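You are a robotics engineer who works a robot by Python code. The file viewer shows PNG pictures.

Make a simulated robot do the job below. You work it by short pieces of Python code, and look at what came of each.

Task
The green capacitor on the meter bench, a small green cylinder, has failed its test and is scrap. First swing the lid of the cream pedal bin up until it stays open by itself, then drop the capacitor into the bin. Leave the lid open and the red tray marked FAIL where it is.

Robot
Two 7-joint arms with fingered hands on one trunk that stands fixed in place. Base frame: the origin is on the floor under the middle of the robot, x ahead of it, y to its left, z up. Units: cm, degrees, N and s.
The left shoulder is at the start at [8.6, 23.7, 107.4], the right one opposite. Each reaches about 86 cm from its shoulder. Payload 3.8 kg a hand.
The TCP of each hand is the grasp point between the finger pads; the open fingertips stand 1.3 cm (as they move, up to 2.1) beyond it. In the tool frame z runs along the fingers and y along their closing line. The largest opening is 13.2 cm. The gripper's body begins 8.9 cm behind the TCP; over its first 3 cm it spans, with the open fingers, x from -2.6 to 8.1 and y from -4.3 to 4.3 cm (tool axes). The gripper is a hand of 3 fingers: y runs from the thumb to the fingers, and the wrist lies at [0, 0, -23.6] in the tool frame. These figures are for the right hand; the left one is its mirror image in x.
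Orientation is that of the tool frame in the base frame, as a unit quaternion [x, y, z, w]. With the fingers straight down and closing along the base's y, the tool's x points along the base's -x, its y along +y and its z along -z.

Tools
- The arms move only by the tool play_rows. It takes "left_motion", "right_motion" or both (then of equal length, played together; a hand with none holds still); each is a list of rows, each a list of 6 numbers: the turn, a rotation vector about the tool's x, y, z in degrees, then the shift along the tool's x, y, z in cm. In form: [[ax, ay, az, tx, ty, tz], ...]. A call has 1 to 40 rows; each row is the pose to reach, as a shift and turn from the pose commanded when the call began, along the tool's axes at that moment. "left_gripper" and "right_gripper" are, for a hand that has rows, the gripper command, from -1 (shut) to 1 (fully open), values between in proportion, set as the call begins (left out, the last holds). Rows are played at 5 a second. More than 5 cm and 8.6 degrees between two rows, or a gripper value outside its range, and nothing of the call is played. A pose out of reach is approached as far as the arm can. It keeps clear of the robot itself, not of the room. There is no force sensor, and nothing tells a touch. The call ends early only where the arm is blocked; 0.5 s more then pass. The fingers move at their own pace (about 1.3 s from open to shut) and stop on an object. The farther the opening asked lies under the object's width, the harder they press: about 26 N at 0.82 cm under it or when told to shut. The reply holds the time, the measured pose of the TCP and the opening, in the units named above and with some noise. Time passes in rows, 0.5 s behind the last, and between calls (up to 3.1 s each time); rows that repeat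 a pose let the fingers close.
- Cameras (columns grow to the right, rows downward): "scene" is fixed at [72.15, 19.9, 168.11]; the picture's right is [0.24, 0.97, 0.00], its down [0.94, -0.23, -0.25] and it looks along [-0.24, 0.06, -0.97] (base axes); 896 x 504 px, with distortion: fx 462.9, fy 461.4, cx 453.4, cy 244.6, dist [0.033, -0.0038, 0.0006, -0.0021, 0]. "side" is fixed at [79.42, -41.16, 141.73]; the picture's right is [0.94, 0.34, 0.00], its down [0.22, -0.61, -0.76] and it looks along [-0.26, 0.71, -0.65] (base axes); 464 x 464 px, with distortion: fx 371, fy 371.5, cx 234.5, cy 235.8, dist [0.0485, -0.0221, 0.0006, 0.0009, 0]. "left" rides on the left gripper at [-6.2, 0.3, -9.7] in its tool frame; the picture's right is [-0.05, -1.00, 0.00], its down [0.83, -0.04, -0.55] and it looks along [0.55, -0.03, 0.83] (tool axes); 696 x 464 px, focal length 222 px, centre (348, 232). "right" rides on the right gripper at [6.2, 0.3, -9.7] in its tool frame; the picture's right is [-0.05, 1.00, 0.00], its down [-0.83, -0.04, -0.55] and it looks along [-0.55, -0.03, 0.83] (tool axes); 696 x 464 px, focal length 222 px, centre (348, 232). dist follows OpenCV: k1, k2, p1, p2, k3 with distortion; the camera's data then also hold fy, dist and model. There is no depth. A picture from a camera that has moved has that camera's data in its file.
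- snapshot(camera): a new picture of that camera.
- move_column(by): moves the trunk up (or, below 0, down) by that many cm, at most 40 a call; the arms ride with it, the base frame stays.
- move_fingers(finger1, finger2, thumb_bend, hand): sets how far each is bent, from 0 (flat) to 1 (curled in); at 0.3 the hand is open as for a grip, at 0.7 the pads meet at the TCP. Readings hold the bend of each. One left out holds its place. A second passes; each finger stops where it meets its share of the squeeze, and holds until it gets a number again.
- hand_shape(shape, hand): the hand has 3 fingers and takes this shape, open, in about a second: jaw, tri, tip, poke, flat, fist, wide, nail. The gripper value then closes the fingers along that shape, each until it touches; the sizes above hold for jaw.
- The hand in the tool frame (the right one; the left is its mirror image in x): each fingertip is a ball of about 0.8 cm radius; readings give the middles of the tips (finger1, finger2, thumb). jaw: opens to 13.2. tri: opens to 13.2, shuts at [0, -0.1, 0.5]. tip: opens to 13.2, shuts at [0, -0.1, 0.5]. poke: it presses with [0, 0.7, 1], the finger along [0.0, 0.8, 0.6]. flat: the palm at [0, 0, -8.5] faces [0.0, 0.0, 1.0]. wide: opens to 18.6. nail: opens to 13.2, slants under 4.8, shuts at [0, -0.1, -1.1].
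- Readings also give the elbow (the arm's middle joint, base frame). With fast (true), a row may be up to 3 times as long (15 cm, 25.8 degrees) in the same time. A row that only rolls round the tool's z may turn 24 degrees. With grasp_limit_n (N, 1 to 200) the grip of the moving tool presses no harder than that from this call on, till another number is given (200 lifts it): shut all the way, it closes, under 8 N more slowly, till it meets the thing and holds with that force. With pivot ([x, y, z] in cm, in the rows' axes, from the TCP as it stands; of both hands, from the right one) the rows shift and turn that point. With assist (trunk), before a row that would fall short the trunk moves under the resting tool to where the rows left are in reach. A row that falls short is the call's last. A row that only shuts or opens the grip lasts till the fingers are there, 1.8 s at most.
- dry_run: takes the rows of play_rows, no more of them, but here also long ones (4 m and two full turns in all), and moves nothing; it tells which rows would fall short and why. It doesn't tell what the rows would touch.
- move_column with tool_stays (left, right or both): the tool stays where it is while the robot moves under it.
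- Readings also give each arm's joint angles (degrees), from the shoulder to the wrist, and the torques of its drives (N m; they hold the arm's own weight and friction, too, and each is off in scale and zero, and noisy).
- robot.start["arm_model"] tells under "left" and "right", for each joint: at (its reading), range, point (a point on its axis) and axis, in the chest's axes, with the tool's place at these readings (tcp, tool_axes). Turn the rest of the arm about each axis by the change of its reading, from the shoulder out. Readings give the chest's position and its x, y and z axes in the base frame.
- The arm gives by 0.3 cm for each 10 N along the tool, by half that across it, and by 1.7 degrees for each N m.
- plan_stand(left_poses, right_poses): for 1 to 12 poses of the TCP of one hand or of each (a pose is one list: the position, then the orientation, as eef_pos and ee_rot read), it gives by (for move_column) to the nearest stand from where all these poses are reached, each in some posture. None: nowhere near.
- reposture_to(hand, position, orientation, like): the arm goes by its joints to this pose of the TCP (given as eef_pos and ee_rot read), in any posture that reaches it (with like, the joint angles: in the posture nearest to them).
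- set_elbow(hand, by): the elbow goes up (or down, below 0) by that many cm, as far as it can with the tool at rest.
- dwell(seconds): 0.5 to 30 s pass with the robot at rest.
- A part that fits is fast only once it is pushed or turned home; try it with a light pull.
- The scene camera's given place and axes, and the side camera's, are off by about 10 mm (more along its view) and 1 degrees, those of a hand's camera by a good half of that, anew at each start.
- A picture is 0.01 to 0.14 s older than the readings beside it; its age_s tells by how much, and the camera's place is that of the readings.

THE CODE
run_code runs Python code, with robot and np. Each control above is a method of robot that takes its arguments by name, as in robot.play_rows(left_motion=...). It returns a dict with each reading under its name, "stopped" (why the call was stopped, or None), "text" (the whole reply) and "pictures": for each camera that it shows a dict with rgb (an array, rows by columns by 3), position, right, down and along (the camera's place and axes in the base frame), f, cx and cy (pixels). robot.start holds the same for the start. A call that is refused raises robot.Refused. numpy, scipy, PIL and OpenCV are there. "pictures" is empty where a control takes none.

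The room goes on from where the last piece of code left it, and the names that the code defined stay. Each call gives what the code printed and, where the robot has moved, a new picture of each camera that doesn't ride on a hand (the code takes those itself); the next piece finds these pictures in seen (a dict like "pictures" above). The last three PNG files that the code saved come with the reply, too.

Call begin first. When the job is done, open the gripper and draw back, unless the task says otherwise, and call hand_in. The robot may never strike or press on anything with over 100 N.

Request:
begin()

```text
The code runs in /workdir/runs/start0.
clock: 0.0
left_eef_pos: [38.89, 37.63, 106.69]
left_ee_rot: [0.0, 1.0, 0.0, 0.0]
left_width: 13.19
left_shape: jaw
left_bend: [0.3, 0.3, 0.3]
left_fingertips: [[-1.21, 7.38, 0.55], [1.14, 7.43, 0.48], [-0.06, -7.46, 0.44]]
left_joint angles: [92.9, 102.5, -30.5, 110.2, -63.7, 115.2, -47.4]
left_joint torques: [7.3, 6.61, 5.57, -1.66, 0.07, -0.09, -0.06]
left_elbow: [17.64, 53.1, 116.23]
right_eef_pos: [43.92, -2.73, 110.3]
right_ee_rot: [0.0, 1.0, 0.0, 0.001]
right_width: 13.18
right_shape: jaw
right_bend: [0.3, 0.3, 0.3]
right_fingertips: [[1.23, 7.39, 0.49], [-1.18, 7.32, 0.44], [-0.03, -7.46, 0.35]]
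right_joint angles: [131.4, 43.8, -54.9, 90.4, 111.0, -115.2, -5.7]
right_joint torques: [7.43, 4.4, 9.81, -0.95, -0.1, -0.15, 0.32]
right_elbow: [38.42, -28.62, 120.28]
trunk travel left (down, up): [-37.5, 10.7]
chest position: [4.05, -0.02, 107.38]
chest axes: [[0.8929, 0.0, -0.4503], [0.0, 1.0, 0.0], [0.4503, 0.0, 0.8929]]
at 0 s; pictures: scene, side
```

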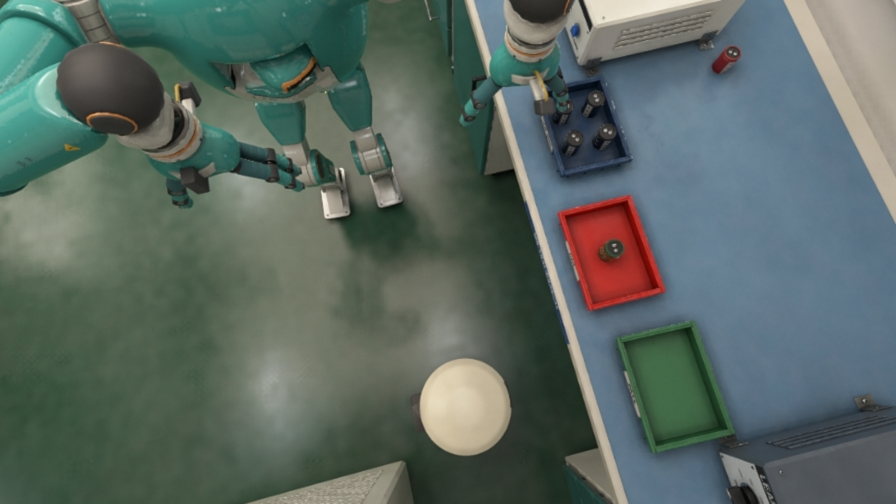

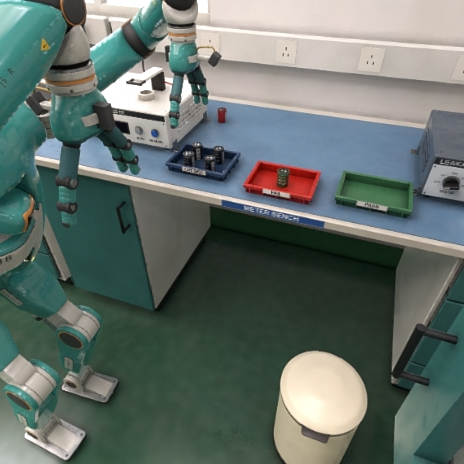

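```python
from PIL import Image
import cv2, json
st=robot.start
print(st.keys())
for k,p in st['pictures'].items():
    print(k,{a:(b if a!='rgb' else b.shape) for a,b in p.items()})
print(st['arm_model'])
def crop(p,x0,y0,x1,y1,s,name):
    im=Image.fromarray(p['rgb']).crop((x0,y0,x1,y1)).resize((int((x1-x0)*s),int((y1-y0)*s)),Image.BICUBIC); im.save(name)
crop(st['pictures']['scene'],390,330,540,480,6,'a.png')
crop(st['pictures']['side'],250,330,400,464,6,'b.png')
crop(st['pictures']['scene'],540,180,690,330,6,'c.png')
```

```text
dict_keys(['stopped', 'text', 'clock', 'left_eef_pos', 'left_ee_rot', 'left_width', 'left_shape', 'left_bend', 'left_fingertips', 'left_joint angles', 'left_joint torques', 'left_elbow', 'right_eef_pos', 'right_ee_rot', 'right_width', 'right_shape', 'right_bend', 'right_fingertips', 'right_joint angles', 'right_joint torques', 'right_elbow', 'trunk travel left (down, up)', 'chest position', 'chest axes', 'pictures', 'arm_model'])
scene {'position': array([ 72.15,  19.9 , 168.11]), 'right': array([0.2369, 0.9715, 0.    ]), 'down': array([ 0.9415, -0.2296, -0.2467]), 'along': array([-0.2397,  0.0584, -0.9691]), 'f': 462.9, 'cx': 453.4, 'cy': 244.6, 'fy': 461.4, 'dist': array([ 0.033 , -0.0038,  0.0006, -0.0021,  0.    ]), 'model': 'radial', 'age_s': 0.094, 'rgb': (504, 896, 3)}
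right {'position': array([ 37.62,  -2.34, 120.02]), 'right': array([0.0556, 0.9984, 0.0017]), 'down': array([ 0.831 , -0.0473,  0.5543]), 'along': array([ 0.5535, -0.0295, -0.8323]), 'f': 222.0, 'cx': 348.0, 'cy': 232.0, 'age_s': 0.031, 'rgb': (464, 696, 3)}
left {'position': array([ 45.02,  37.98, 116.24]), 'right': array([ 0.0532, -0.9985,  0.    ]), 'down': array([-0.8309, -0.0443,  0.5547]), 'along': array([-0.5539, -0.0296, -0.832 ]), 'f': 222.0, 'cx': 348.0, 'cy': 232.0, 'age_s': 0.055, 'rgb': (464, 696, 3)}
side {'position': array([ 79.42, -41.16, 141.73]), 'right': array([0.9396, 0.3423, 0.    ]), 'down': array([ 0.2238, -0.6142, -0.7568]), 'along': array([-0.259 ,  0.711 , -0.6537]), 'f': 371.0, 'cx': 234.5, 'cy': 235.8, 'fy': 371.5, 'dist': array([ 0.0485, -0.0221,  0.0006,  0.0009,  0.    ]), 'model': 'radial', 'age_s': 0.102, 'rgb': (464, 464, 3)}
{'left': {'at': [92.92, 102.46, -30.46, 110.23, -63.7, 115.16, -47.44], 'range': [[-66.0, 170.0], [-23.0, 147.0], [-147.0, 147.0], [2.0, 144.0], [-164.0, 164.0], [-115.0, 115.0], [-172.0, 172.0]], 'point': [[2.0, 17.39, 0.0], [4.04, 23.66, 2.05], [4.83, 32.85, 4.94], [8.06, 53.42, 14.14], [12.6, 49.92, 22.3], [20.77, 37.53, 36.06], [23.25, 37.53, 31.15]], 'axis': [[0.0, -0.9553, -0.2955], [-0.0509, -0.2951, 0.9541], [-0.0824, -0.9508, -0.2985], [0.8837, 0.0687, -0.4629], [-0.4038, 0.6121, -0.6799], [0.6036, 0.7367, 0.3048], [-0.4506, -0.0001, 0.8927]], 'slides': [False, False, False, False, False, False, False], 'tcp': [31.42, 37.54, 14.96], 'tool_axes': [[-0.8927, -0.0003, -0.4506], [-0.0003, 1.0, 0.0], [0.4506, 0.0001, -0.8927]]}, 'right': {'at': [131.4, 43.75, -54.95, 90.39, 110.97, -115.17, -5.7], 'range': [[-66.0, 170.0], [-23.0, 147.0], [-147.0, 147.0], [2.0, 144.0], [-164.0, 164.0], [-115.0, 115.0], [-172.0,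 172.0]], 'point': [[2.0, -17.39, 0.0], [3.53, -23.29, 3.24], [10.02, -25.73, 9.98], [24.85, -28.77, 26.98], [25.79, -20.93, 33.06], [23.57, -2.71, 41.6], [26.04, -2.71, 36.69]], 'axis': [[0.0, -0.9553, 0.2955], [0.6613, -0.2217, -0.7166], [0.6709, -0.2524, 0.6972], [-0.734, -0.3595, 0.5762], [-0.1098, 0.9001, 0.4217], [0.8885, -0.1013, 0.4476], [0.45, 0.0008, -0.893]], 'slides': [False, False, False, False, False, False, False], 'tcp': [34.2, -2.69, 20.49], 'tool_axes': [[-0.893, 0.002, -0.45], [0.0014, 1.0, 0.0016], [0.45, 0.0008, -0.893]]}}
at 0 s; pictures: a.png, b.png, c.png
```

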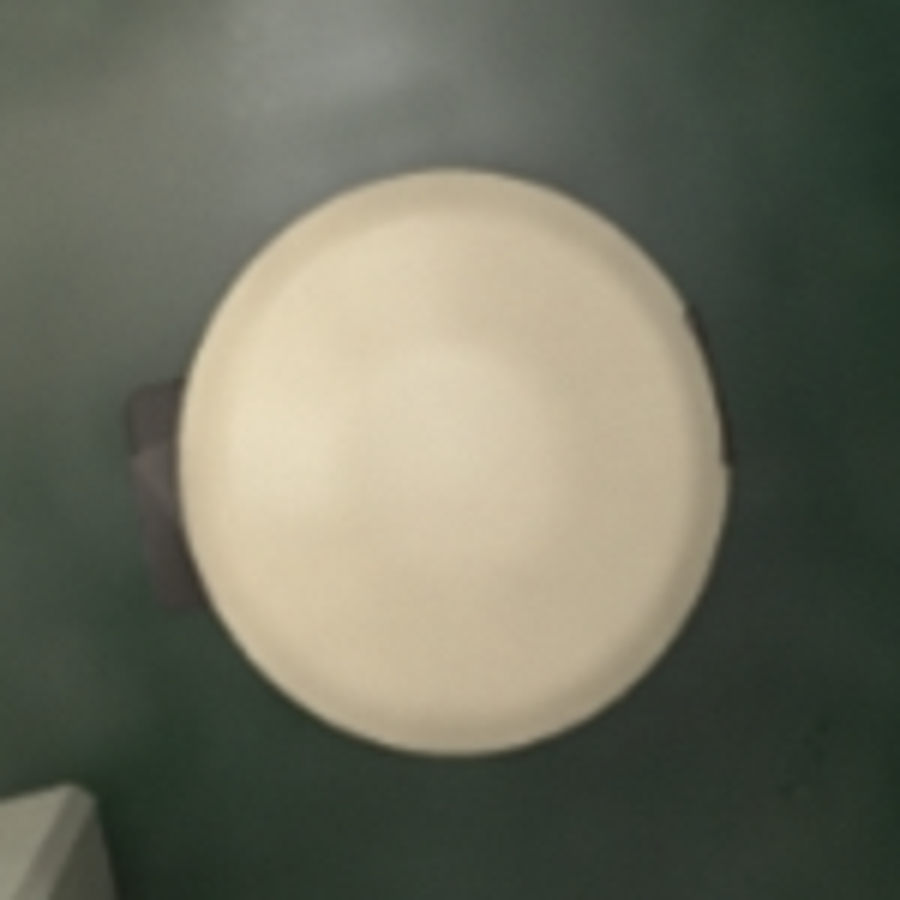

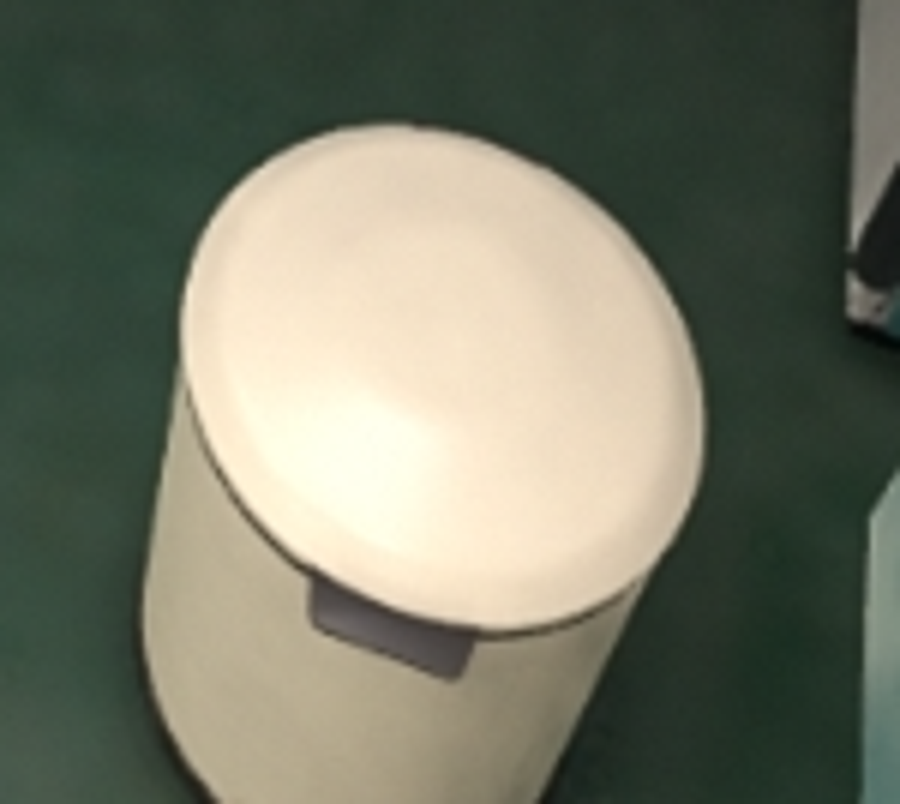

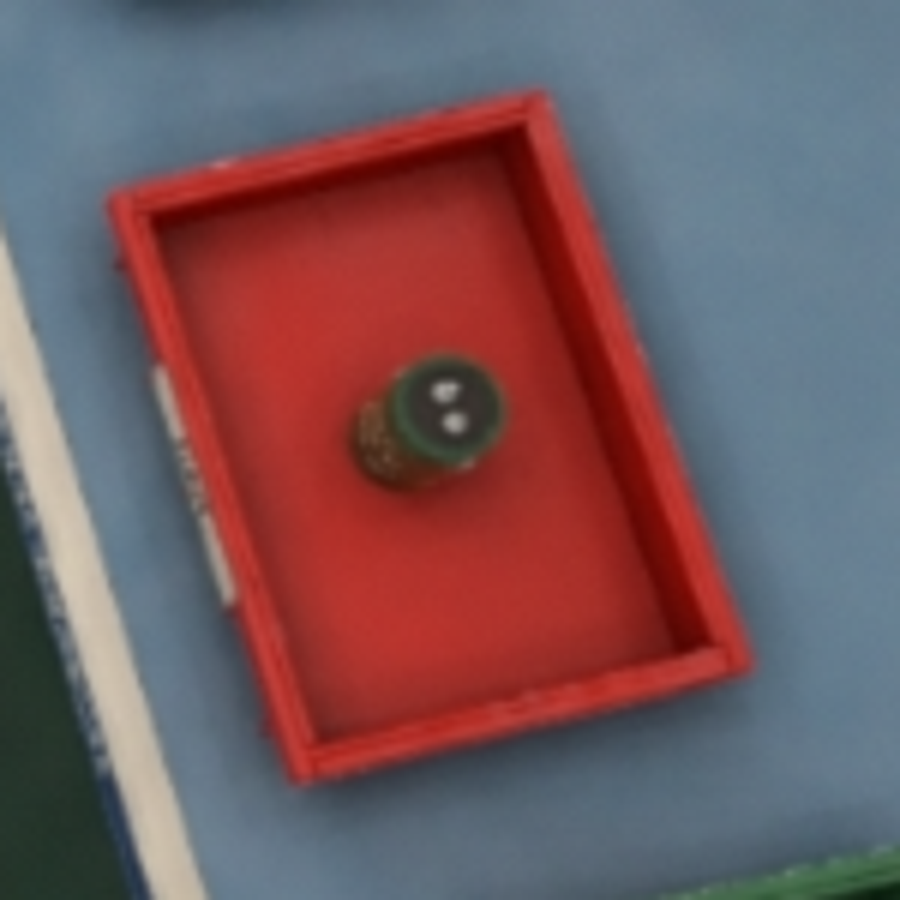

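```python
from scipy.spatial.transform import Rotation as Rot
from scipy.optimize import least_squares
np.set_printoptions(precision=2,suppress=True)
def ray(p,u,v):
    fy=p.get('fy',p['f'])
    if 'dist' in p:
        K=np.array([[p['f'],0,p['cx']],[0,fy,p['cy']],[0,0,1.]])
        x,y=cv2.undistortPoints(np.array([[[u,v]]],float),K,np.array(p['dist'],float))[0,0]
    else: x,y=(u-p['cx'])/p['f'],(v-p['cy'])/fy
    d=x*np.array(p['right'])+y*np.array(p['down'])+np.array(p['along'])
    return np.array(p['position'],float),d/np.linalg.norm(d)
def proj(p,P):
    P=np.atleast_2d(np.array(P,float))-p['position']
    c=np.stack([P@p['right'],P@p['down'],P@p['along']],1)
    fy=p.get('fy',p['f'])
    K=np.array([[p['f'],0,p['cx']],[0,fy,p['cy']],[0,0,1.]])
    uv,_=cv2.projectPoints(c,np.zeros(3),np.zeros(3),K,np.array(p.get('dist',np.zeros(5)),float))
    return uv[:,0]
def onz(p,u,v,z):
    o,d=ray(p,u,v); return o+d*(z-o[2])/d[2]
def tri(*obs):
    A=np.zeros((3,3));b=np.zeros(3);rs=[]
    for p,u,v in obs:
        o,d=ray(p,u,v);M=np.eye(3)-np.outer(d,d);A+=M;b+=M@o;rs.append((o,M))
    X=np.linalg.solve(A,b)
    return X,[round(float(np.linalg.norm(M@(X-o))),2) for o,M in rs]
S=st['pictures']['scene'];D=st['pictures']['side']
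print('cap top',tri((S,540+447/6,180+408/6),(D,283.5,170.5)))
print('lid ctr',tri((S,390+452/6,330+455/6),(D,250+440/6,330+350/6)))
print('tab1',tri((S,390+127/6,330+395/6),(D,250+313/6,330+625/6)))
print('tab2',tri((S,390+160/6,330+603/6),(D,250+458/6,330+680/6)))
print('tray',tri((S,558.5,212.5),(D,244,184.5)),tri((S,589.5,310),(D,312,198)),tri((S,664.5,291),(D,321,171.5)),tri((S,630.5,195.5),(D,258,161)))
Image.fromarray(st['pictures']['left']['rgb']).save('a.png')
Image.fromarray(st['pictures']['right']['rgb']).save('b.png')
crop(D,0,0,464,464,2.5,'c.png')
```

```text
cap top (array([59.68, 53.96, 84.37]), [0.52, 0.52])
lid ctr (array([84.91, 20.42, 32.53]), [0.68, 0.68])
tab1 (array([80.26,  6.25, 30.42]), [2.08, 2.08])
tab2 (array([88.16,  5.87, 31.38]), [0.82, 0.82])
tray (array([49.86, 46.71, 81.78]), [0.51, 0.51]) (array([69.71, 46.77, 81.63]), [0.75, 0.75]) (array([69.59, 61.34, 81.85]), [0.74, 0.74]) (array([49.67, 61.56, 81.57]), [0.39, 0.39])
at 0 s; pictures: a.png, b.png, c.png
```

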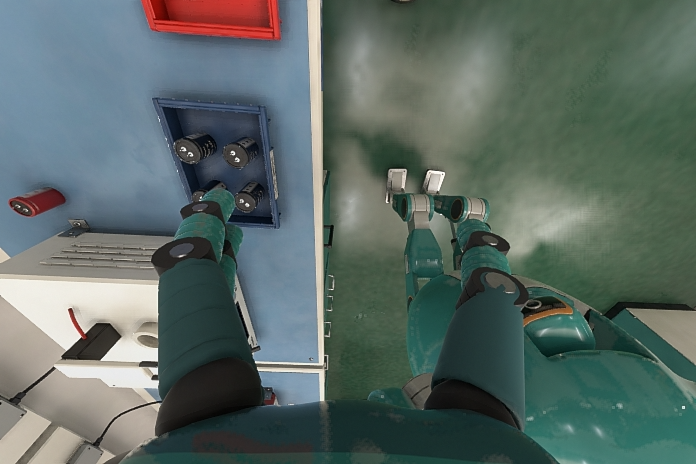

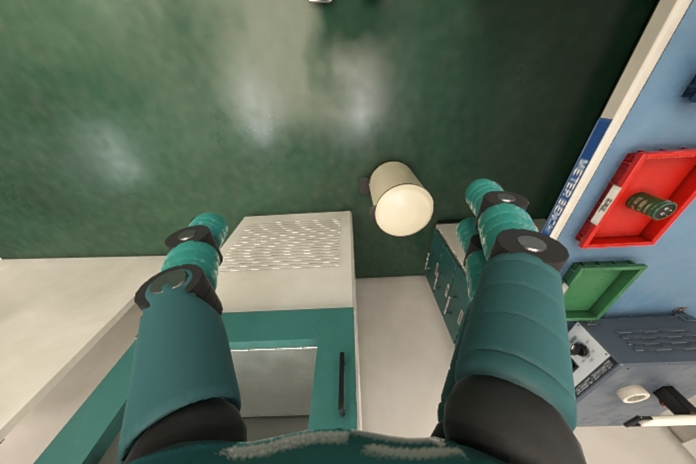

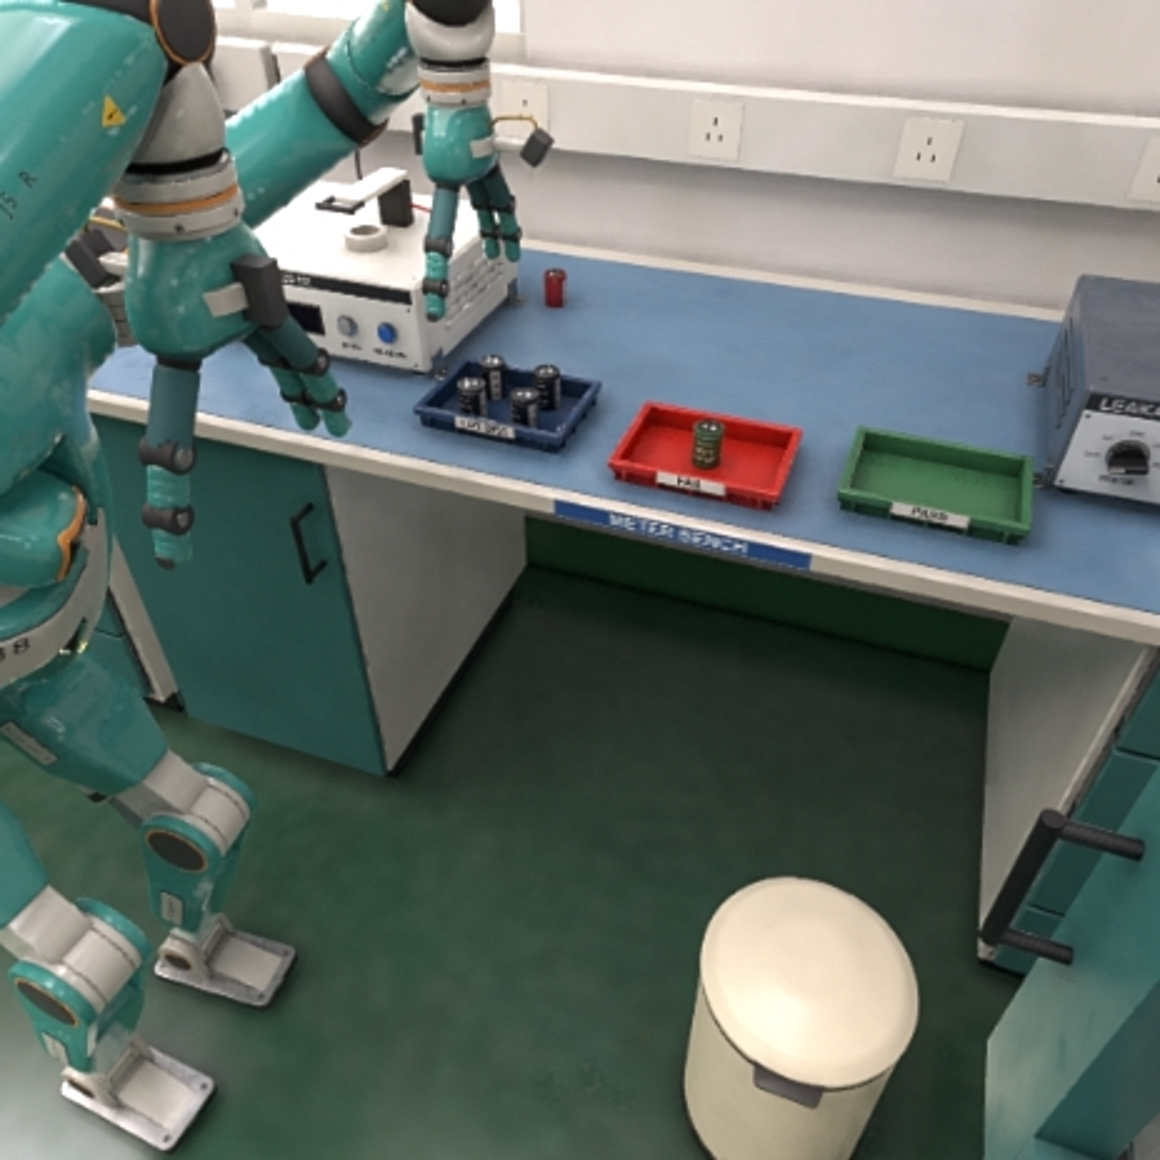

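```python
Rr=st['pictures']['right']
crop(Rr,340,140,460,260,8,'a.png')
crop(S,220,400,660,504,3,'b.png')
crop(D,360,250,464,464,5,'c.png')
# bench edge
for u,v in [(525,190),(570,345),(600,450)]: print('edge',onz(S,u,v,78.5))
print('cab corner',tri((S,404,461),(Rr,351,211)))
for z in (0,): print(onz(Rr,351,211,0), onz(S,404,461,0))
print('lid',tri((S,390+452/6,330+455/6),(D,250+440/6,330+350/6),(Rr,405,210)))
```

```text
edge [42.17 42.38 78.5 ]
edge [74.26 42.06 78.5 ]
edge [92.95 41.74 78.5 ]
cab corner (array([98.13, -3.17,  6.95]), [0.69, 0.69])
[102.15  -3.9    0.  ] [99.01 -3.48  0.  ]
lid (array([84.96, 20.29, 33.13]), [0.78, 0.62, 0.2])
at 0 s; pictures: a.png, b.png, c.png
```

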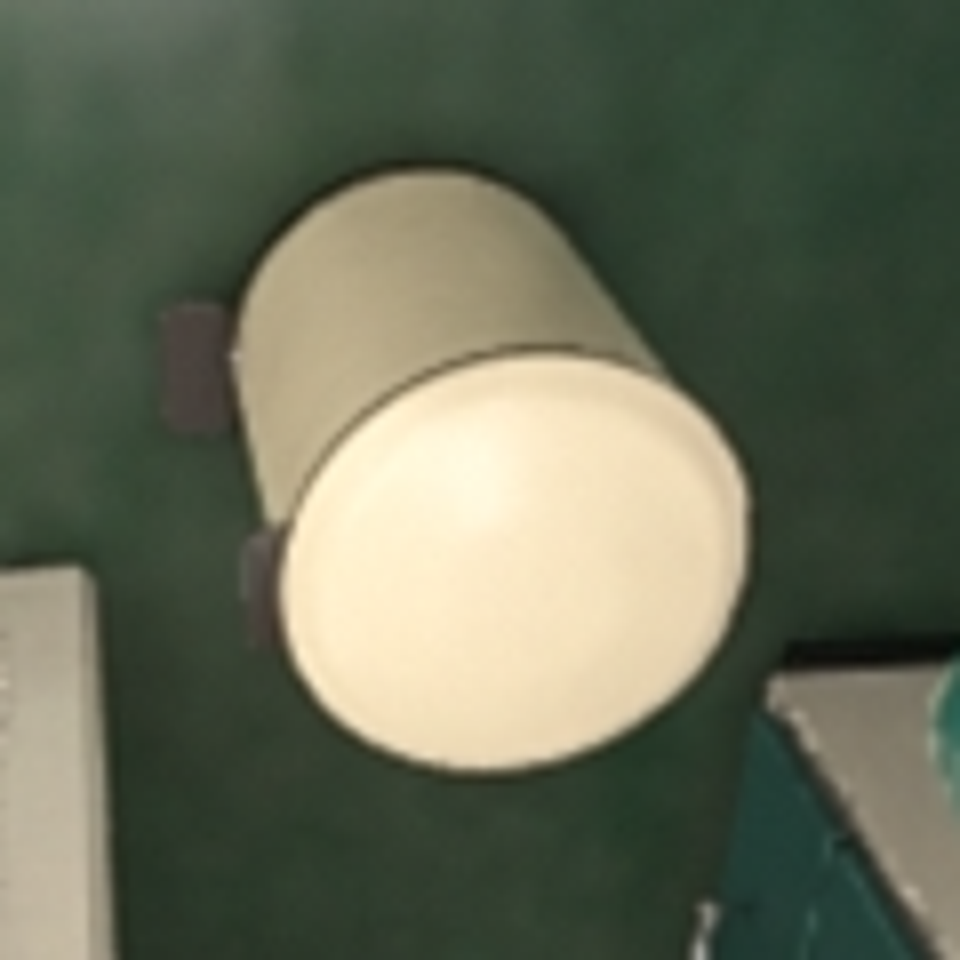

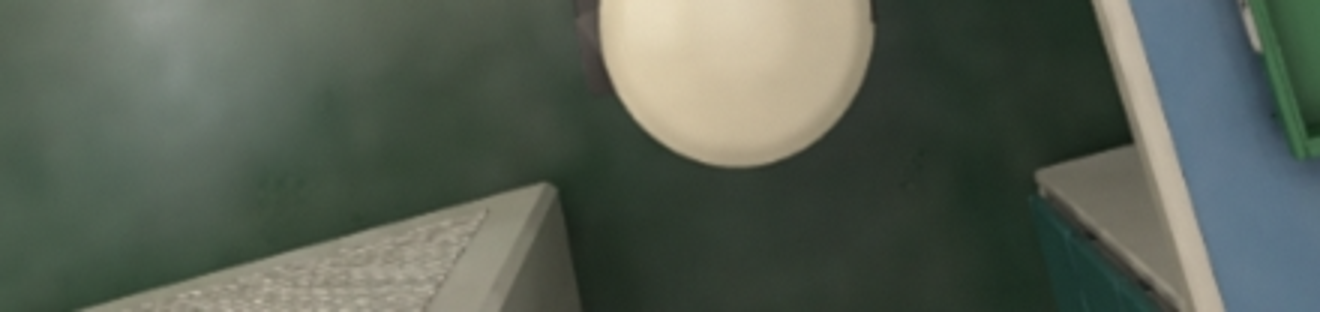

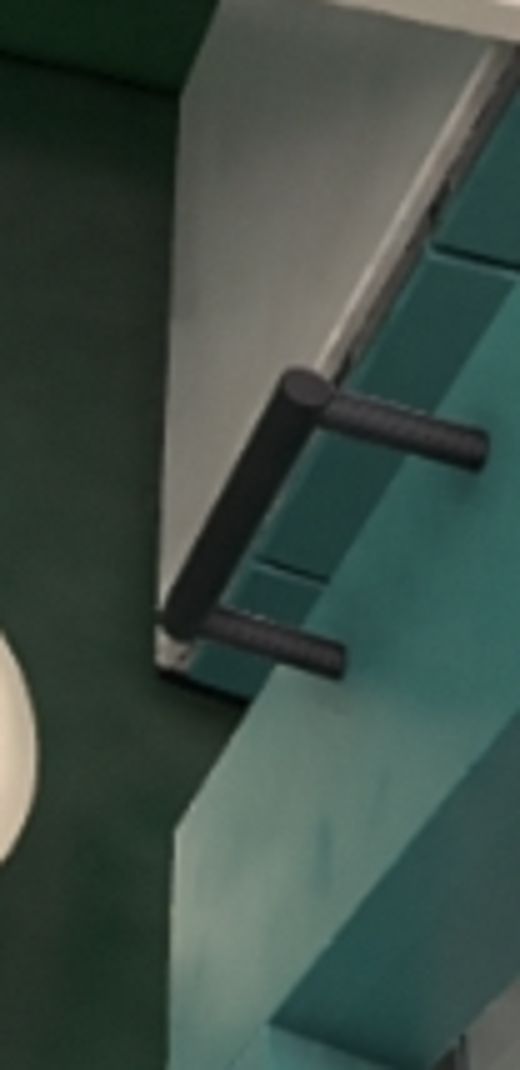

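```python
def contour(p,seed,thr):
    g=p['rgb'].astype(float)
    m=((g[...,0]>thr)&(g[...,0]>g[...,1]+4)).astype(np.uint8)
    n,l=cv2.connectedComponents(m); m=(l==l[seed[1],seed[0]]).astype(np.uint8)
    c=max(cv2.findContours(m,cv2.RETR_EXTERNAL,cv2.CHAIN_APPROX_NONE)[0],key=len)[:,0]
    return c
cs=contour(S,(465,405),130); cd=contour(D,(323,390),200); cr=contour(Rr,(405,210),200)
for z in (29,30,31,32,33):
    out=[]
    for p,c in ((S,cs),(D,cd),(Rr,cr)):
        P=np.array([onz(p,u,v,z)[:2] for u,v in c])
        r=least_squares(lambda q:np.linalg.norm(P-q[:2],axis=1)-q[2],[85,20,13],loss='soft_l1',f_scale=.2)
        out.append(r.x)
    print(z,out)
def frame(z,yhint):
    z=np.array(z,float);z/=np.linalg.norm(z);y=np.array(yhint,float);y-=z*(y@z);y/=np.linalg.norm(y)
    return np.stack([np.cross(y,z),y,z],1)
def pose(p,R): return list(map(float,p))+list(map(float,Rot.from_matrix(R).as_quat()))
for z in [(1,0,0),(1,.4,0),(1,.4,-.3),(1,.4,-.6),(1,.8,-.5),(1,0,-1),(0.3,0.3,-1),(0,0,-1),(.5,1,0)]:
    for yh in [(0,0.01,1),(0,0.01,-1)]:
        R=frame(z,yh)
        res=[]
        for h in ('left_poses','right_poses'):
            try: r=robot.plan_stand(**{h:[pose((83,5,30),R)]}); res.append(r['text'] if isinstance(r,dict) else r)
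            except Exception as e: res.append(str(e))
        print(z,yh,res)
```

```text
29 [array([84.27, 20.24, 12.81]), array([85.21, 22.04, 12.72]), array([88.13, 20.76, 13.04])]
30 [array([84.18, 20.24, 12.71]), array([85.16, 21.48, 12.61]), array([87.57, 20.5 , 12.9 ])]
31 [array([84.09, 20.24, 12.62]), array([85.11, 20.92, 12.5 ]), array([87.02, 20.25, 12.75])]
32 [array([84.01, 20.23, 12.53]), array([85.06, 20.36, 12.38]), array([86.46, 20.  , 12.61])]
33 [array([83.92, 20.23, 12.44]), array([85.01, 19.8 , 12.27]), array([85.91, 19.74, 12.47])]
(1, 0, 0) (0, 0.01, 1) ['by: None', 'by: None']
(1, 0, 0) (0, 0.01, -1) ['by: None', 'by: None']
(1, 0.4, 0) (0, 0.01, 1) ['by: None', 'by: None']
(1, 0.4, 0) (0, 0.01, -1) ['by: None', 'by: None']
(1, 0.4, -0.3) (0, 0.01, 1) ['by: None', 'by: None']
(1, 0.4, -0.3) (0, 0.01, -1) ['by: None', 'by: None']
(1, 0.4, -0.6) (0, 0.01, 1) ['by: None', 'by: None']
(1, 0.4, -0.6) (0, 0.01, -1) ['by: None', 'by: None']
(1, 0.8, -0.5) (0, 0.01, 1) ['by: None', 'by: None']
(1, 0.8, -0.5) (0, 0.01, -1) ['by: None', 'by: None']
(1, 0, -1) (0, 0.01, 1) ['by: None', 'by: None']
(1, 0, -1) (0, 0.01, -1) ['by: None', 'by: None']
(0.3, 0.3, -1) (0, 0.01, 1) ['by: None', 'by: None']
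(0.3, 0.3, -1) (0, 0.01, -1) ['by: None', 'by: None']
(0, 0, -1) (0, 0.01, 1) ['by: None', 'by: None']
(0, 0, -1) (0, 0.01, -1) ['by: None', 'by: None']
(0.5, 1, 0) (0, 0.01, 1) ['by: None', 'by: None']
(0.5, 1, 0) (0, 0.01, -1) ['by: None', 'by: None']
at 0 s; pictures: scene, side
```

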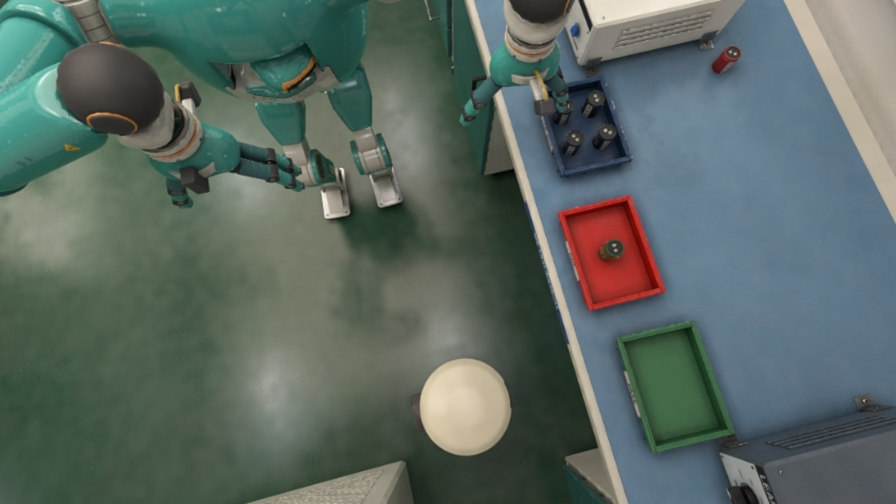

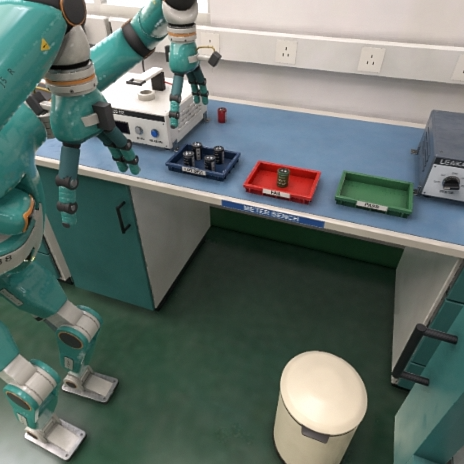

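```python
import time
def ps(h,p,R):
    r=robot.plan_stand(**{h+'_poses':[pose(p,R)]})
    return r.get('by',r['text'])
t=time.time()
r=robot.plan_stand(left_poses=[pose((60,10,40),frame((1,0,-.7),(0,1,0)))]);print({k:v for k,v in r.items() if k!='pictures'},time.time()-t)
for h,ysh in (('left',23.7),('right',-23.7)):
  for y in (5,20):
    for x in (60,66,72,76,80,84):
        p=np.array((x,y,31.)); z=p-np.array((15,ysh,70))
        print(h,p,[ps(h,p,frame(z,yh)) for yh in ((0,1,0),(0,0,1))])
print(time.time()-t)
```

```text
{'stopped': None, 'text': 'by: -20.0', 'by': -20.0} 0.15904855728149414
left [60.  5. 31.] [-30.0, -30.0]
left [66.  5. 31.] [-30.0, -30.0]
left [72.  5. 31.] [-30.0, -30.0]
left [76.  5. 31.] [-30.0, -30.0]
left [80.  5. 31.] [-30.0, -30.0]
left [84.  5. 31.] [None, None]
left [60. 20. 31.] [-20.0, -20.0]
left [66. 20. 31.] [-30.0, -30.0]
left [72. 20. 31.] [-30.0, -30.0]
left [76. 20. 31.] [-30.0, -30.0]
left [80. 20. 31.] [-30.0, -30.0]
left [84. 20. 31.] [-30.0, -30.0]
right [60.  5. 31.] [-30.0, -30.0]
right [66.  5. 31.] [-30.0, -30.0]
right [72.  5. 31.] [-30.0, -30.0]
right [76.  5. 31.] [-30.0, -30.0]
right [80.  5. 31.] [None, None]
right [84.  5. 31.] [None, None]
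right [60. 20. 31.] [-30.0, -30.0]
right [66. 20. 31.] [-30.0, -30.0]
right [72. 20. 31.] [None, None]
right [76. 20. 31.] [None, None]
right [80. 20. 31.] [None, None]
right [84. 20. 31.] [None, None]
7.244960784912109
at 0 s; pictures: scene, side
```

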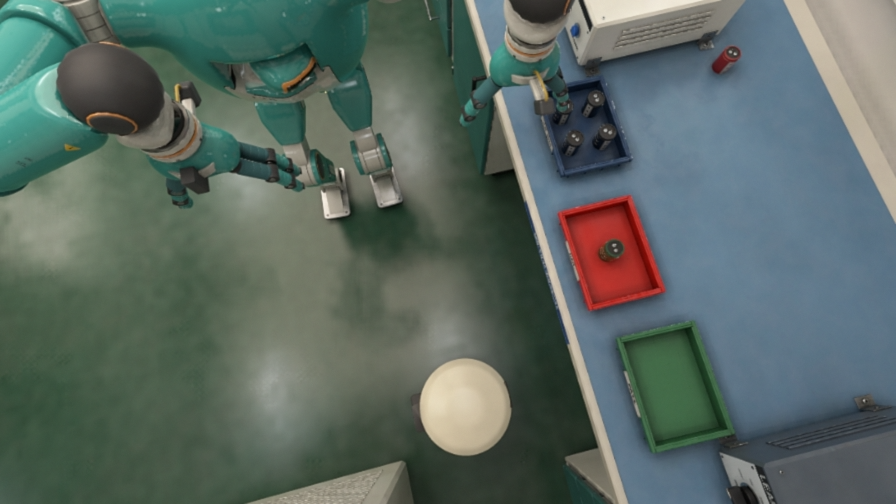

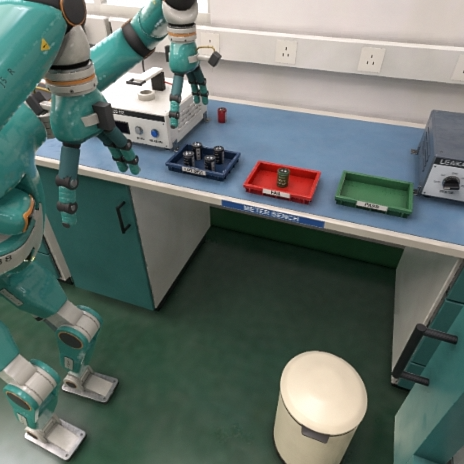

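```python
AM=st['arm_model']
def fk(h,q,ch):
    m=AM[h];R=np.eye(3);t=np.zeros(3);pts=[]
    for i in range(7):
        a=np.array(m['axis'][i]);a=a/np.linalg.norm(a);p=np.array(m['point'][i])
        pts.append(R@p+t)
        Ri=Rot.from_rotvec(a*np.radians(q[i]-m['at'][i])).as_matrix()
        t=R@(p-Ri@p)+t;R=R@Ri
    tcp=R@np.array(m['tcp'])+t;T=R@np.array(m['tool_axes']).T
    cp,C=ch
    return cp+C@tcp,C@T,np.array([cp+C@p for p in pts])
def chest(r): return np.array(r['chest position']),np.array(r['chest axes']).T
for h in('left','right'):
    p,R,pts=fk(h,st[h+'_joint angles'],chest(st));print(p,Rot.from_matrix(R).as_quat());print(pts)
def ik(h,p,R,ch,q0,w=0.02,extra=None):
    lo,hi=np.array(AM[h]['range']).T
    def f(q):
        P,T,pts=fk(h,q,ch)
        e=[P-p,Rot.from_matrix(T@R.T).as_rotvec()*30,w*(q-q0)/10]
        if extra: e.append(extra(q,pts))
        return np.concatenate(e)
    r=least_squares(f,np.clip(q0,lo+2.1,hi-2.1),bounds=(lo+2,hi-2))
    return r.x,np.linalg.norm(f(r.x)[:6])
rng=np.random.default_rng(0)
def iks(h,p,R,ch,n=12,extra=None):
    lo,hi=np.array(AM[h]['range']).T;out=[]
    for i in range(n):
        q,e=ik(h,np.array(p,float),R,ch,lo+(hi-lo)*rng.uniform(.1,.9,7),w=0.003,extra=extra)
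        if e<.2: out.append(q)
    return out
R=frame((1,-.2,-.6),(0,1,0))
for q in iks('left',(62,12,85),R,chest(st)):
    print(q.round(),fk('left',q,chest(st))[2][3])
```

```text
[ 38.82  37.56 106.58] [-0.  1.  0. -0.]
[[  5.84  17.37 106.48]
 [  8.58  23.64 107.39]
 [ 10.58  32.83 109.62]
 [ 17.6   53.4  116.38]
 [ 25.33  49.91 121.62]
 [ 38.85  37.54 130.21]
 [ 38.84  37.54 124.71]]
[ 43.81  -2.74 110.31] [ 0.  1.  0. -0.]
[[  5.84 -17.41 106.48]
 [  8.66 -23.31 108.68]
 [ 17.49 -25.76 111.78]
 [ 38.38 -28.82 120.29]
 [ 41.96 -20.98 125.3 ]
 [ 43.82  -2.77 133.95]
 [ 43.82  -2.77 128.45]]
[ 53.  31. -21. 119.   8. -77. 130.] [25.16 35.37 81.68]
[ 118.   63. -110.  121.   13.  -60. -152.] [ 35.83  40.44 113.05]
[  98.   65.  -85.  121.   15.  -64. -170.] [ 34.18  43.42 105.95]
at 0 s; pictures: none, as the robot has not moved
```

```python
cur=dict(st)
def upd(r):
    for k,v in r.items():
        if k not in('pictures',): cur[k]=v
    return r
def P(h): return np.array(cur[h+'_eef_pos'],float)
def RR(h): return Rot.from_quat(cur[h+'_ee_rot']).as_matrix()
def show(h=None):
    for k in ([h] if h else ['left','right']):
        R=RR(k);print(k,'p',P(k),'z',R[:,2],'y',R[:,1],'w',cur[k+'_width'],'elbow',cur[k+'_elbow'],'q',cur[k+'_joint angles'])
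    print('chest',cur['chest position'],'pitch',round(np.degrees(np.arcsin(cur['chest axes'][2][0])),1),cur['trunk travel left (down, up)'],'stopped',cur['stopped'])
def mkrows(h,wps,step=2.5,ang=5):
    p0,R0=P(h),RR(h);pa,Ra=p0,R0;rows=[]
    for p,R in wps:
        p=pa if p is None else np.array(p,float);R=Ra if R is None else R
        rv=Rot.from_matrix(Ra.T@R).as_rotvec()
        n=max(1,int(np.ceil(max(np.linalg.norm(p-pa)/step,np.degrees(np.linalg.norm(rv))/ang))))
        for i in range(1,n+1):
            pi=pa+(p-pa)*i/n;Ri=Ra@Rot.from_rotvec(rv*i/n).as_matrix()
            rows.append([float(x) for x in np.r_[np.degrees(Rot.from_matrix(R0.T@Ri).as_rotvec()),R0.T@(pi-p0)]])
        pa,Ra=p,R
    return rows
def go(h,wps,step=2.5,ang=5,grip=None,**kw):
    rows=mkrows(h,wps,step,ang);a={h+'_motion':rows}
    if grip is not None:a[h+'_gripper']=grip
    r=upd(robot.play_rows(**a,**kw));show(h);return r
def dry(h,wps,step=2.5,ang=5):
    r=robot.dry_run(**{h+'_motion':mkrows(h,wps,step,ang)});print(r['text']);return r
def snap(c,name=None,s=1):
    r=upd(robot.snapshot(camera=c));p=r['pictures'][c]
    if name:
        im=Image.fromarray(p['rgb']); im.resize((int(im.width*s),int(im.height*s)),Image.BICUBIC).save(name)
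    return p
for p,z in [((72,10,88),(1,-.2,-.5)),((70,5,92),(1,-.3,-.6)),((62,8,85),(1,-.3,-.7))]:
  for yh in [(0,1,0),(0,0,1),(0,0,-1)]:
    R=frame(z,yh)
    for q in iks('left',p,R,chest(cur),n=4,extra=lambda q,pts:[0.05*max(0,pts[3][1]-27)]):
        print(p,yh,q.round(),fk('left',q,chest(cur))[2][3])
```

```text
(72, 10, 88) (0, 1, 0) [ 62.   1.   5.  98.  -2. -67.  95.] [27.27 19.02 81.12]
(72, 10, 88) (0, 0, 1) [ 62.  -1.   7.  98.  -2. -67.  -2.] [27.11 18.31 81.14]
(72, 10, 88) (0, 0, 1) [ 142.   40. -144.   99.    9.  -41.  147.] [ 37.96  27.01 121.95]
(72, 10, 88) (0, 0, 1) [ 62.  11.  -4.  98.   2. -67.  12.] [28.55 24.23 81.65]
(72, 10, 88) (0, 0, -1) [ 69. -21.  31.  99. -10. -64. 153.] [25.45  7.99 84.5 ]
(72, 10, 88) (0, 0, -1) [ 69. -21.  31.  99. -10. -64. 153.] [25.45  7.99 84.5 ]
(70, 5, 92) (0, 1, 0) [ 70.  20. -16. 100.  12. -76. 121.] [32.66 27.   85.87]
(70, 5, 92) (0, 1, 0) [ 73. -20.  23. 101. -12. -76.  77.] [26.71  7.68 85.76]
(70, 5, 92) (0, 1, 0) [ 148.   42. -138.  101. -160.   35.   52.] [ 36.53  27.03 124.81]
(70, 5, 92) (0, 0, 1) [ 70.  17. -13. 100.  10. -77.  20.] [32.21 25.72 85.2 ]
(70, 5, 92) (0, 0, 1) [ 70.  20. -16. 100.  12. -76.  23.] [32.65 27.01 85.86]
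(70, 5, 92) (0, 0, -1) [ 70. -13.  15. 100.  -8. -78. 166.] [27.68 11.16 84.31]
(70, 5, 92) (0, 0, -1) [ 73. -21.  25. 101. -13. -76. 157.] [26.59  7.18 86.04]
(62, 8, 85) (0, 1, 0) [ 53.  14. -12. 116.   7. -81. 115.] [24.55 27.01 78.99]
(62, 8, 85) (0, 1, 0) [  65.   42.  -36.  117. -162.   74.  -33.] [30.08 38.47 87.97]
(62, 8, 85) (0, 0, 1) [ 129.   56. -120.  117. -162.   52.  -64.] [ 37.21  36.19 116.84]
(62, 8, 85) (0, 0, 1) [ 146.   41. -145.  117.    9.  -46.  146.] [ 36.91  27.24 124.04]
(62, 8, 85) (0, 0, -1) [ 146.   41. -145.  117.    9.  -46.  -34.] [ 36.91  27.25 124.05]
(62, 8, 85) (0, 0, -1) [  65.   42.  -36.  117. -162.   74.   47.] [30.07 38.46 87.95]
(62, 8, 85) (0, 0, -1) [  65.   42.  -36.  117. -162.   74.   47.] [30.07 38.46 87.95]
at 0 s; pictures: none, as the robot has not moved
```

```python
go('right',[((48,-27,108),None)],step=3)
go('left',[((50,20,106),None)],step=3)
q0=np.array(cur['left_joint angles'])
R=frame((1,-.2,-.4),(0,0,1))
q1,e=ik('left',np.array((70,12,95.)),R,chest(cur),np.array([62,5,0,98,0,-67,5.]));print(q1,e)
for s in np.linspace(0,1,11):
    p,T,pts=fk('left',q0+(q1-q0)*s,chest(cur));print(round(s,1),'tcp',p,'wrist',pts[5],'elbow',pts[3])
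```

```text
right p [ 47.78 -27.07 107.94] z [ 0.  0. -1.] y [0. 1. 0.] w 13.18 elbow [28.18, -46.53, 120.58] q [131.9, 82.0, -72.5, 97.4, 114.1, -109.1, -40.2]
chest [4.05, -0.01, 107.33] pitch 26.8 [-37.5, 10.7] stopped None
left p [ 49.65  19.77 105.68] z [ 0.  0. -1.] y [0. 1. 0.] w 13.19 elbow [32.28, 42.13, 120.41] q [130.2, 70.8, -71.6, 95.4, -68.0, 105.9, -32.3]
chest [4.05, 0.02, 107.51] pitch 26.8 [-37.5, 10.7] stopped None
[ 63.2    7.43   2.95 107.91   2.28 -73.7    4.52] 0.00015644629855896984
0.0 tcp [ 49.67  19.79 106.02] wrist [ 49.65  19.76 129.65] elbow [ 32.21  42.24 120.45]
0.1 tcp [ 48.85   7.16 105.29] wrist [ 49.72  15.89 127.23] elbow [ 34.87  40.08 117.79]
0.2 tcp [ 46.16  -3.7  108.25] wrist [ 49.45  12.8  124.85] elbow [ 37.01  37.95 114.47]
0.3 tcp [ 43.8  -11.04 114.51] wrist [ 49.02  10.55 122.6 ] elbow [ 38.54  35.87 110.63]
0.4 tcp [ 43.87 -13.94 122.32] wrist [ 48.59   9.15 120.5 ] elbow [ 39.35  33.85 106.4 ]
0.5 tcp [ 47.49 -12.53 129.03] wrist [ 48.3    8.59 118.47] elbow [ 39.41  31.89 101.95]
0.6 tcp [ 54.21  -7.85 131.97] wrist [ 48.22   8.85 116.35] elbow [38.69 29.98 97.45]
0.7 tcp [ 62.19  -1.52 129.38] wrist [ 48.34   9.86 113.98] elbow [37.2  28.09 93.04]
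0.8 tcp [ 68.86   4.7  121.14] wrist [ 48.56  11.52 111.15] elbow [34.99 26.2  88.9 ]
0.9 tcp [ 71.89   9.44 108.79] wrist [ 48.67  13.72 107.72] elbow [32.13 24.3  85.17]
1.0 tcp [70. 12. 95.] wrist [ 48.42  16.31 103.62] elbow [28.71 22.36 81.96]
at 4 s; pictures: scene, side
```

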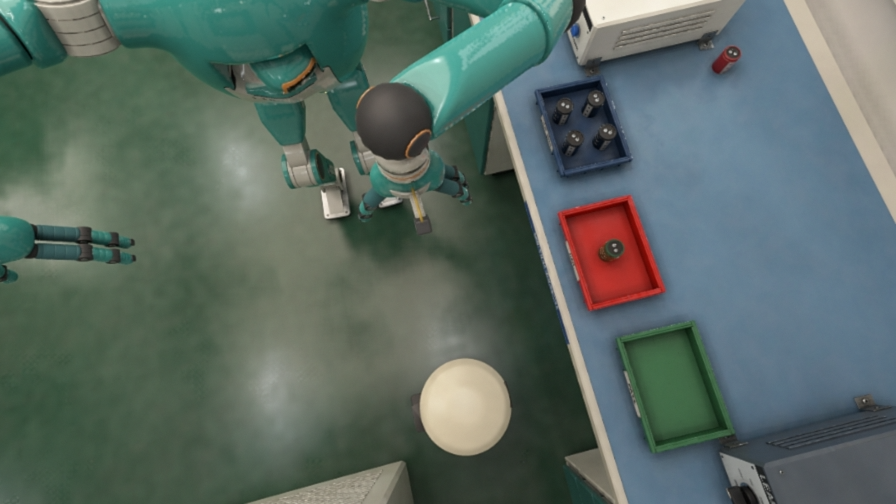

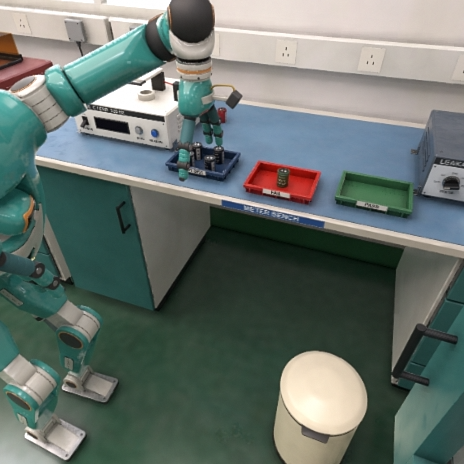

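```python
R=frame((1,-.15,-.5),(0,1,0))
dry('left',[((72,14,98),R)])
go('left',[((72,14,98),R)])
r=upd(robot.set_elbow(hand='left',by=-25));print(r['text']);show('left')
```

```text
every row is in reach
left fingertips at the last pose, as now bent (base frame): [[74.2, 21.4, 98.7], [73.2, 21.4, 96.5], [71.8, 6.6, 98.6]]
left p [72.21 14.06 98.11] z [ 0.89 -0.13 -0.44] y [ 0.12  0.99 -0.06] w 13.19 elbow [34.95, 41.9, 110.65] q [106.9, 65.0, -75.8, 103.4, -147.7, 55.6, -9.2]
chest [3.88, -0.09, 108.02] pitch 26.2 [-37.5, 10.7] stopped None
clock: 9.3
left_eef_pos: [72.2, 14.1, 98.16]
left_ee_rot: [0.036, 0.849, -0.058, 0.524]
left_width: 13.19
left_shape: jaw
left_bend: [0.3, 0.3, 0.3]
left_fingertips: [[-1.21, 7.38, 0.55], [1.14, 7.43, 0.48], [-0.06, -7.46, 0.44]]
left_joint angles: [72.4, 32.1, -14.2, 101.9, -163.6, 77.0, -57.4]
left_joint torques: [15.18, 5.97, 4.28, 3.66, -0.39, -0.87, -0.03]
left_elbow: [34.05, 33.14, 90.23]
left hand out of reach, approached as far as the arm can: row 1
right_eef_pos: [47.66, -27.23, 108.02]
right_ee_rot: [0.001, 1.0, 0.0, -0.001]
right_width: 13.18
right_shape: jaw
right_bend: [0.3, 0.3, 0.3]
right_fingertips: [[1.23, 7.39, 0.49], [-1.18, 7.32, 0.44], [-0.03, -7.46, 0.35]]
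right_joint angles: [130.8, 81.9, -73.0, 97.9, 113.8, -108.1, -40.2]
right_joint torques: [4.85, 0.89, 9.81, -0.89, -0.1, -0.07, 0.33]
right_elbow: [27.54, -46.67, 121.24]
trunk travel left (down, up): [-38.0, 10.1]
chest position: [3.86, -0.09, 108.05]
chest axes: [[0.8974, 0.0001, -0.4412], [-0.0001, 1.0, 0.0001], [0.4412, -0.0001, 0.8974]]
left p [72.2  14.1  98.16] z [ 0.89 -0.14 -0.44] y [ 0.12  0.99 -0.06] w 13.19 elbow [34.05, 33.14, 90.23] q [72.4, 32.1, -14.2, 101.9, -163.6, 77.0, -57.4]
chest [3.86, -0.09, 108.05] pitch 26.2 [-38.0, 10.1] stopped None
at 9 s; pictures: scene, side
```

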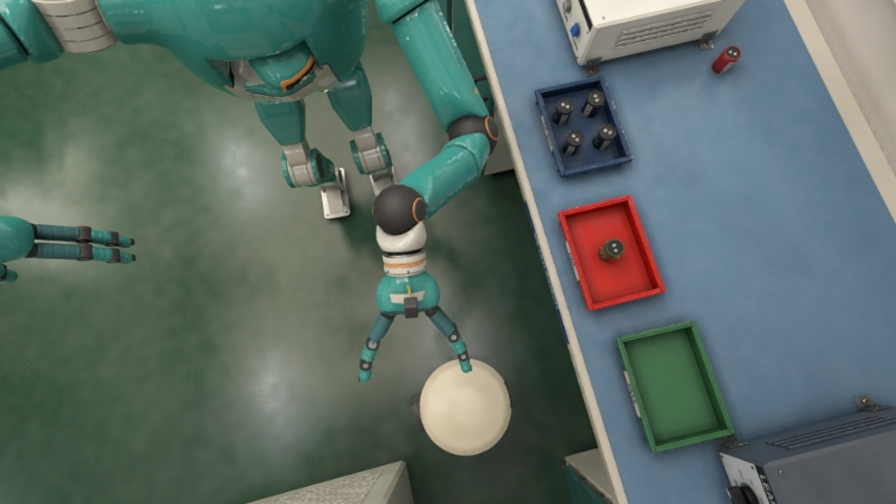

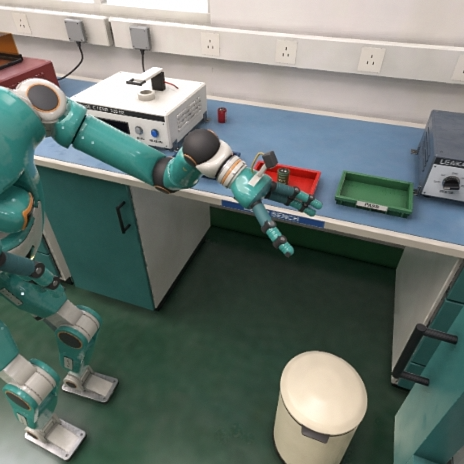

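```python
q0=np.array(cur['left_joint angles'])
q1=np.array([66,8,0,90,0,-45,95.])
for s in np.linspace(0,1,11):
    p,T,pts=fk('left',q0+(q1-q0)*s,chest(cur));print(round(s,1),'tcp',p,'wrist',pts[5],'elbow',pts[3])
print(T)
try:
    r=upd(robot.reposture_to(hand='left',position=list(map(float,p)),orientation=list(map(float,Rot.from_matrix(T).as_quat())),like=list(map(float,q1))));show()
except robot.Refused as e: print('refused',e)
```

```text
0.0 tcp [72.15 14.05 98.22] wrist [ 51.19  17.27 108.68] elbow [33.73 33.03 90.2 ]
0.1 tcp [70.63  5.84 99.48] wrist [ 51.61  17.01 107.99] elbow [33.55 31.96 89.42]
0.2 tcp [ 68.03  -0.16 103.22] wrist [ 52.01  16.74 107.24] elbow [33.32 30.88 88.66]
0.3 tcp [ 65.62  -3.01 108.56] wrist [ 52.39  16.46 106.45] elbow [33.05 29.78 87.93]
0.4 tcp [ 64.5   -2.51 114.08] wrist [ 52.75  16.17 105.61] elbow [32.74 28.68 87.24]
0.5 tcp [ 65.26   0.68 118.14] wrist [ 53.08  15.85 104.71] elbow [32.38 27.57 86.58]
0.6 tcp [ 67.83   5.26 119.4 ] wrist [ 53.38  15.51 103.77] elbow [31.98 26.46 85.96]
0.7 tcp [ 71.49   9.56 117.23] wrist [ 53.64  15.14 102.77] elbow [31.55 25.33 85.38]
0.8 tcp [ 75.05  12.08 111.87] wrist [ 53.86  14.74 101.73] elbow [31.07 24.21 84.84]
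0.9 tcp [ 77.25  11.86 104.41] wrist [ 54.04  14.3  100.65] elbow [30.56 23.08 84.34]
1.0 tcp [77.06  8.76 96.5 ] wrist [54.18 13.83 99.53] elbow [30.02 21.95 83.88]
[[-0.11  0.22  0.97]
 [ 0.08  0.97 -0.21]
 [-0.99  0.06 -0.13]]
refused it found no way there; nothing moved
at 9 s; pictures: scene, side
```

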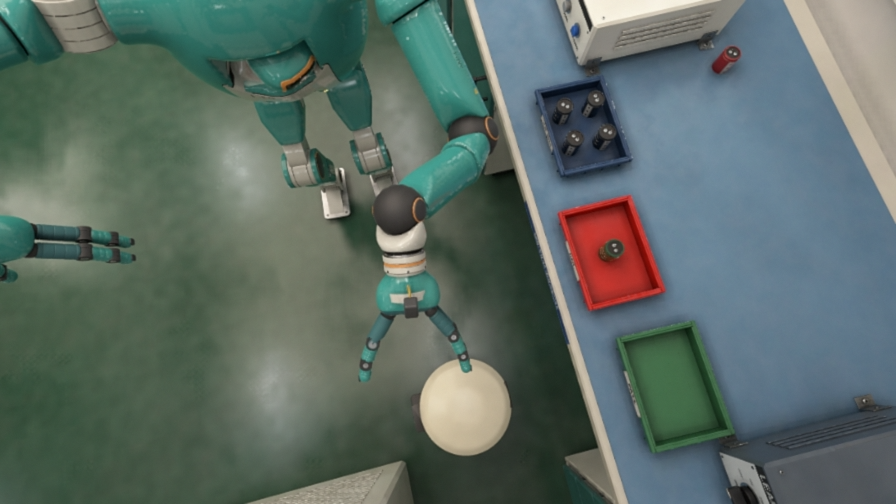

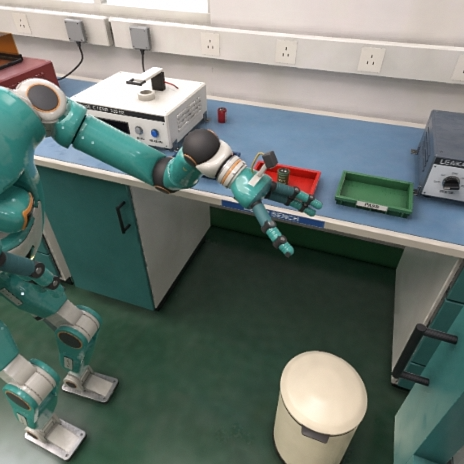

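```python
def toq(h,q1,verbose=False):
    q0=np.array(cur[h+'_joint angles']);q1=np.array(q1,float)
    for s in np.linspace(0,1,6):
        p,T,pts=fk(h,q0+(q1-q0)*s,chest(cur))
        if verbose: print(round(s,1),'tcp',p,'wrist',pts[5],'elbow',pts[3])
    try:
        r=upd(robot.reposture_to(hand=h,position=list(map(float,p)),orientation=list(map(float,Rot.from_matrix(T).as_quat())),like=list(map(float,q1))));show(h);return True
    except robot.Refused as e: print('refused',e);return False
if toq('left',[62,12,0,85,-120,25,-15],True):
    toq('left',[62,5,0,85,0,-30,95],True)
```

```text
0.0 tcp [72.15 14.05 98.22] wrist [ 51.19  17.27 108.68] elbow [33.73 33.03 90.2 ]
0.2 tcp [72.51  9.16 97.03] wrist [ 52.47  17.46 106.41] elbow [33.03 31.43 88.49]
0.4 tcp [72.56  5.33 96.96] wrist [ 53.57  17.6  103.83] elbow [32.17 29.8  86.87]
0.6 tcp [72.71  3.04 97.66] wrist [ 54.44  17.66 100.95] elbow [31.17 28.15 85.36]
0.8 tcp [73.26  2.58 98.49] wrist [55.03 17.61 97.79] elbow [30.03 26.47 83.97]
1.0 tcp [74.29  3.96 98.65] wrist [55.32 17.4  94.39] elbow [28.78 24.78 82.73]
refused it found no way there; nothing moved
at 9 s; pictures: scene, side
```

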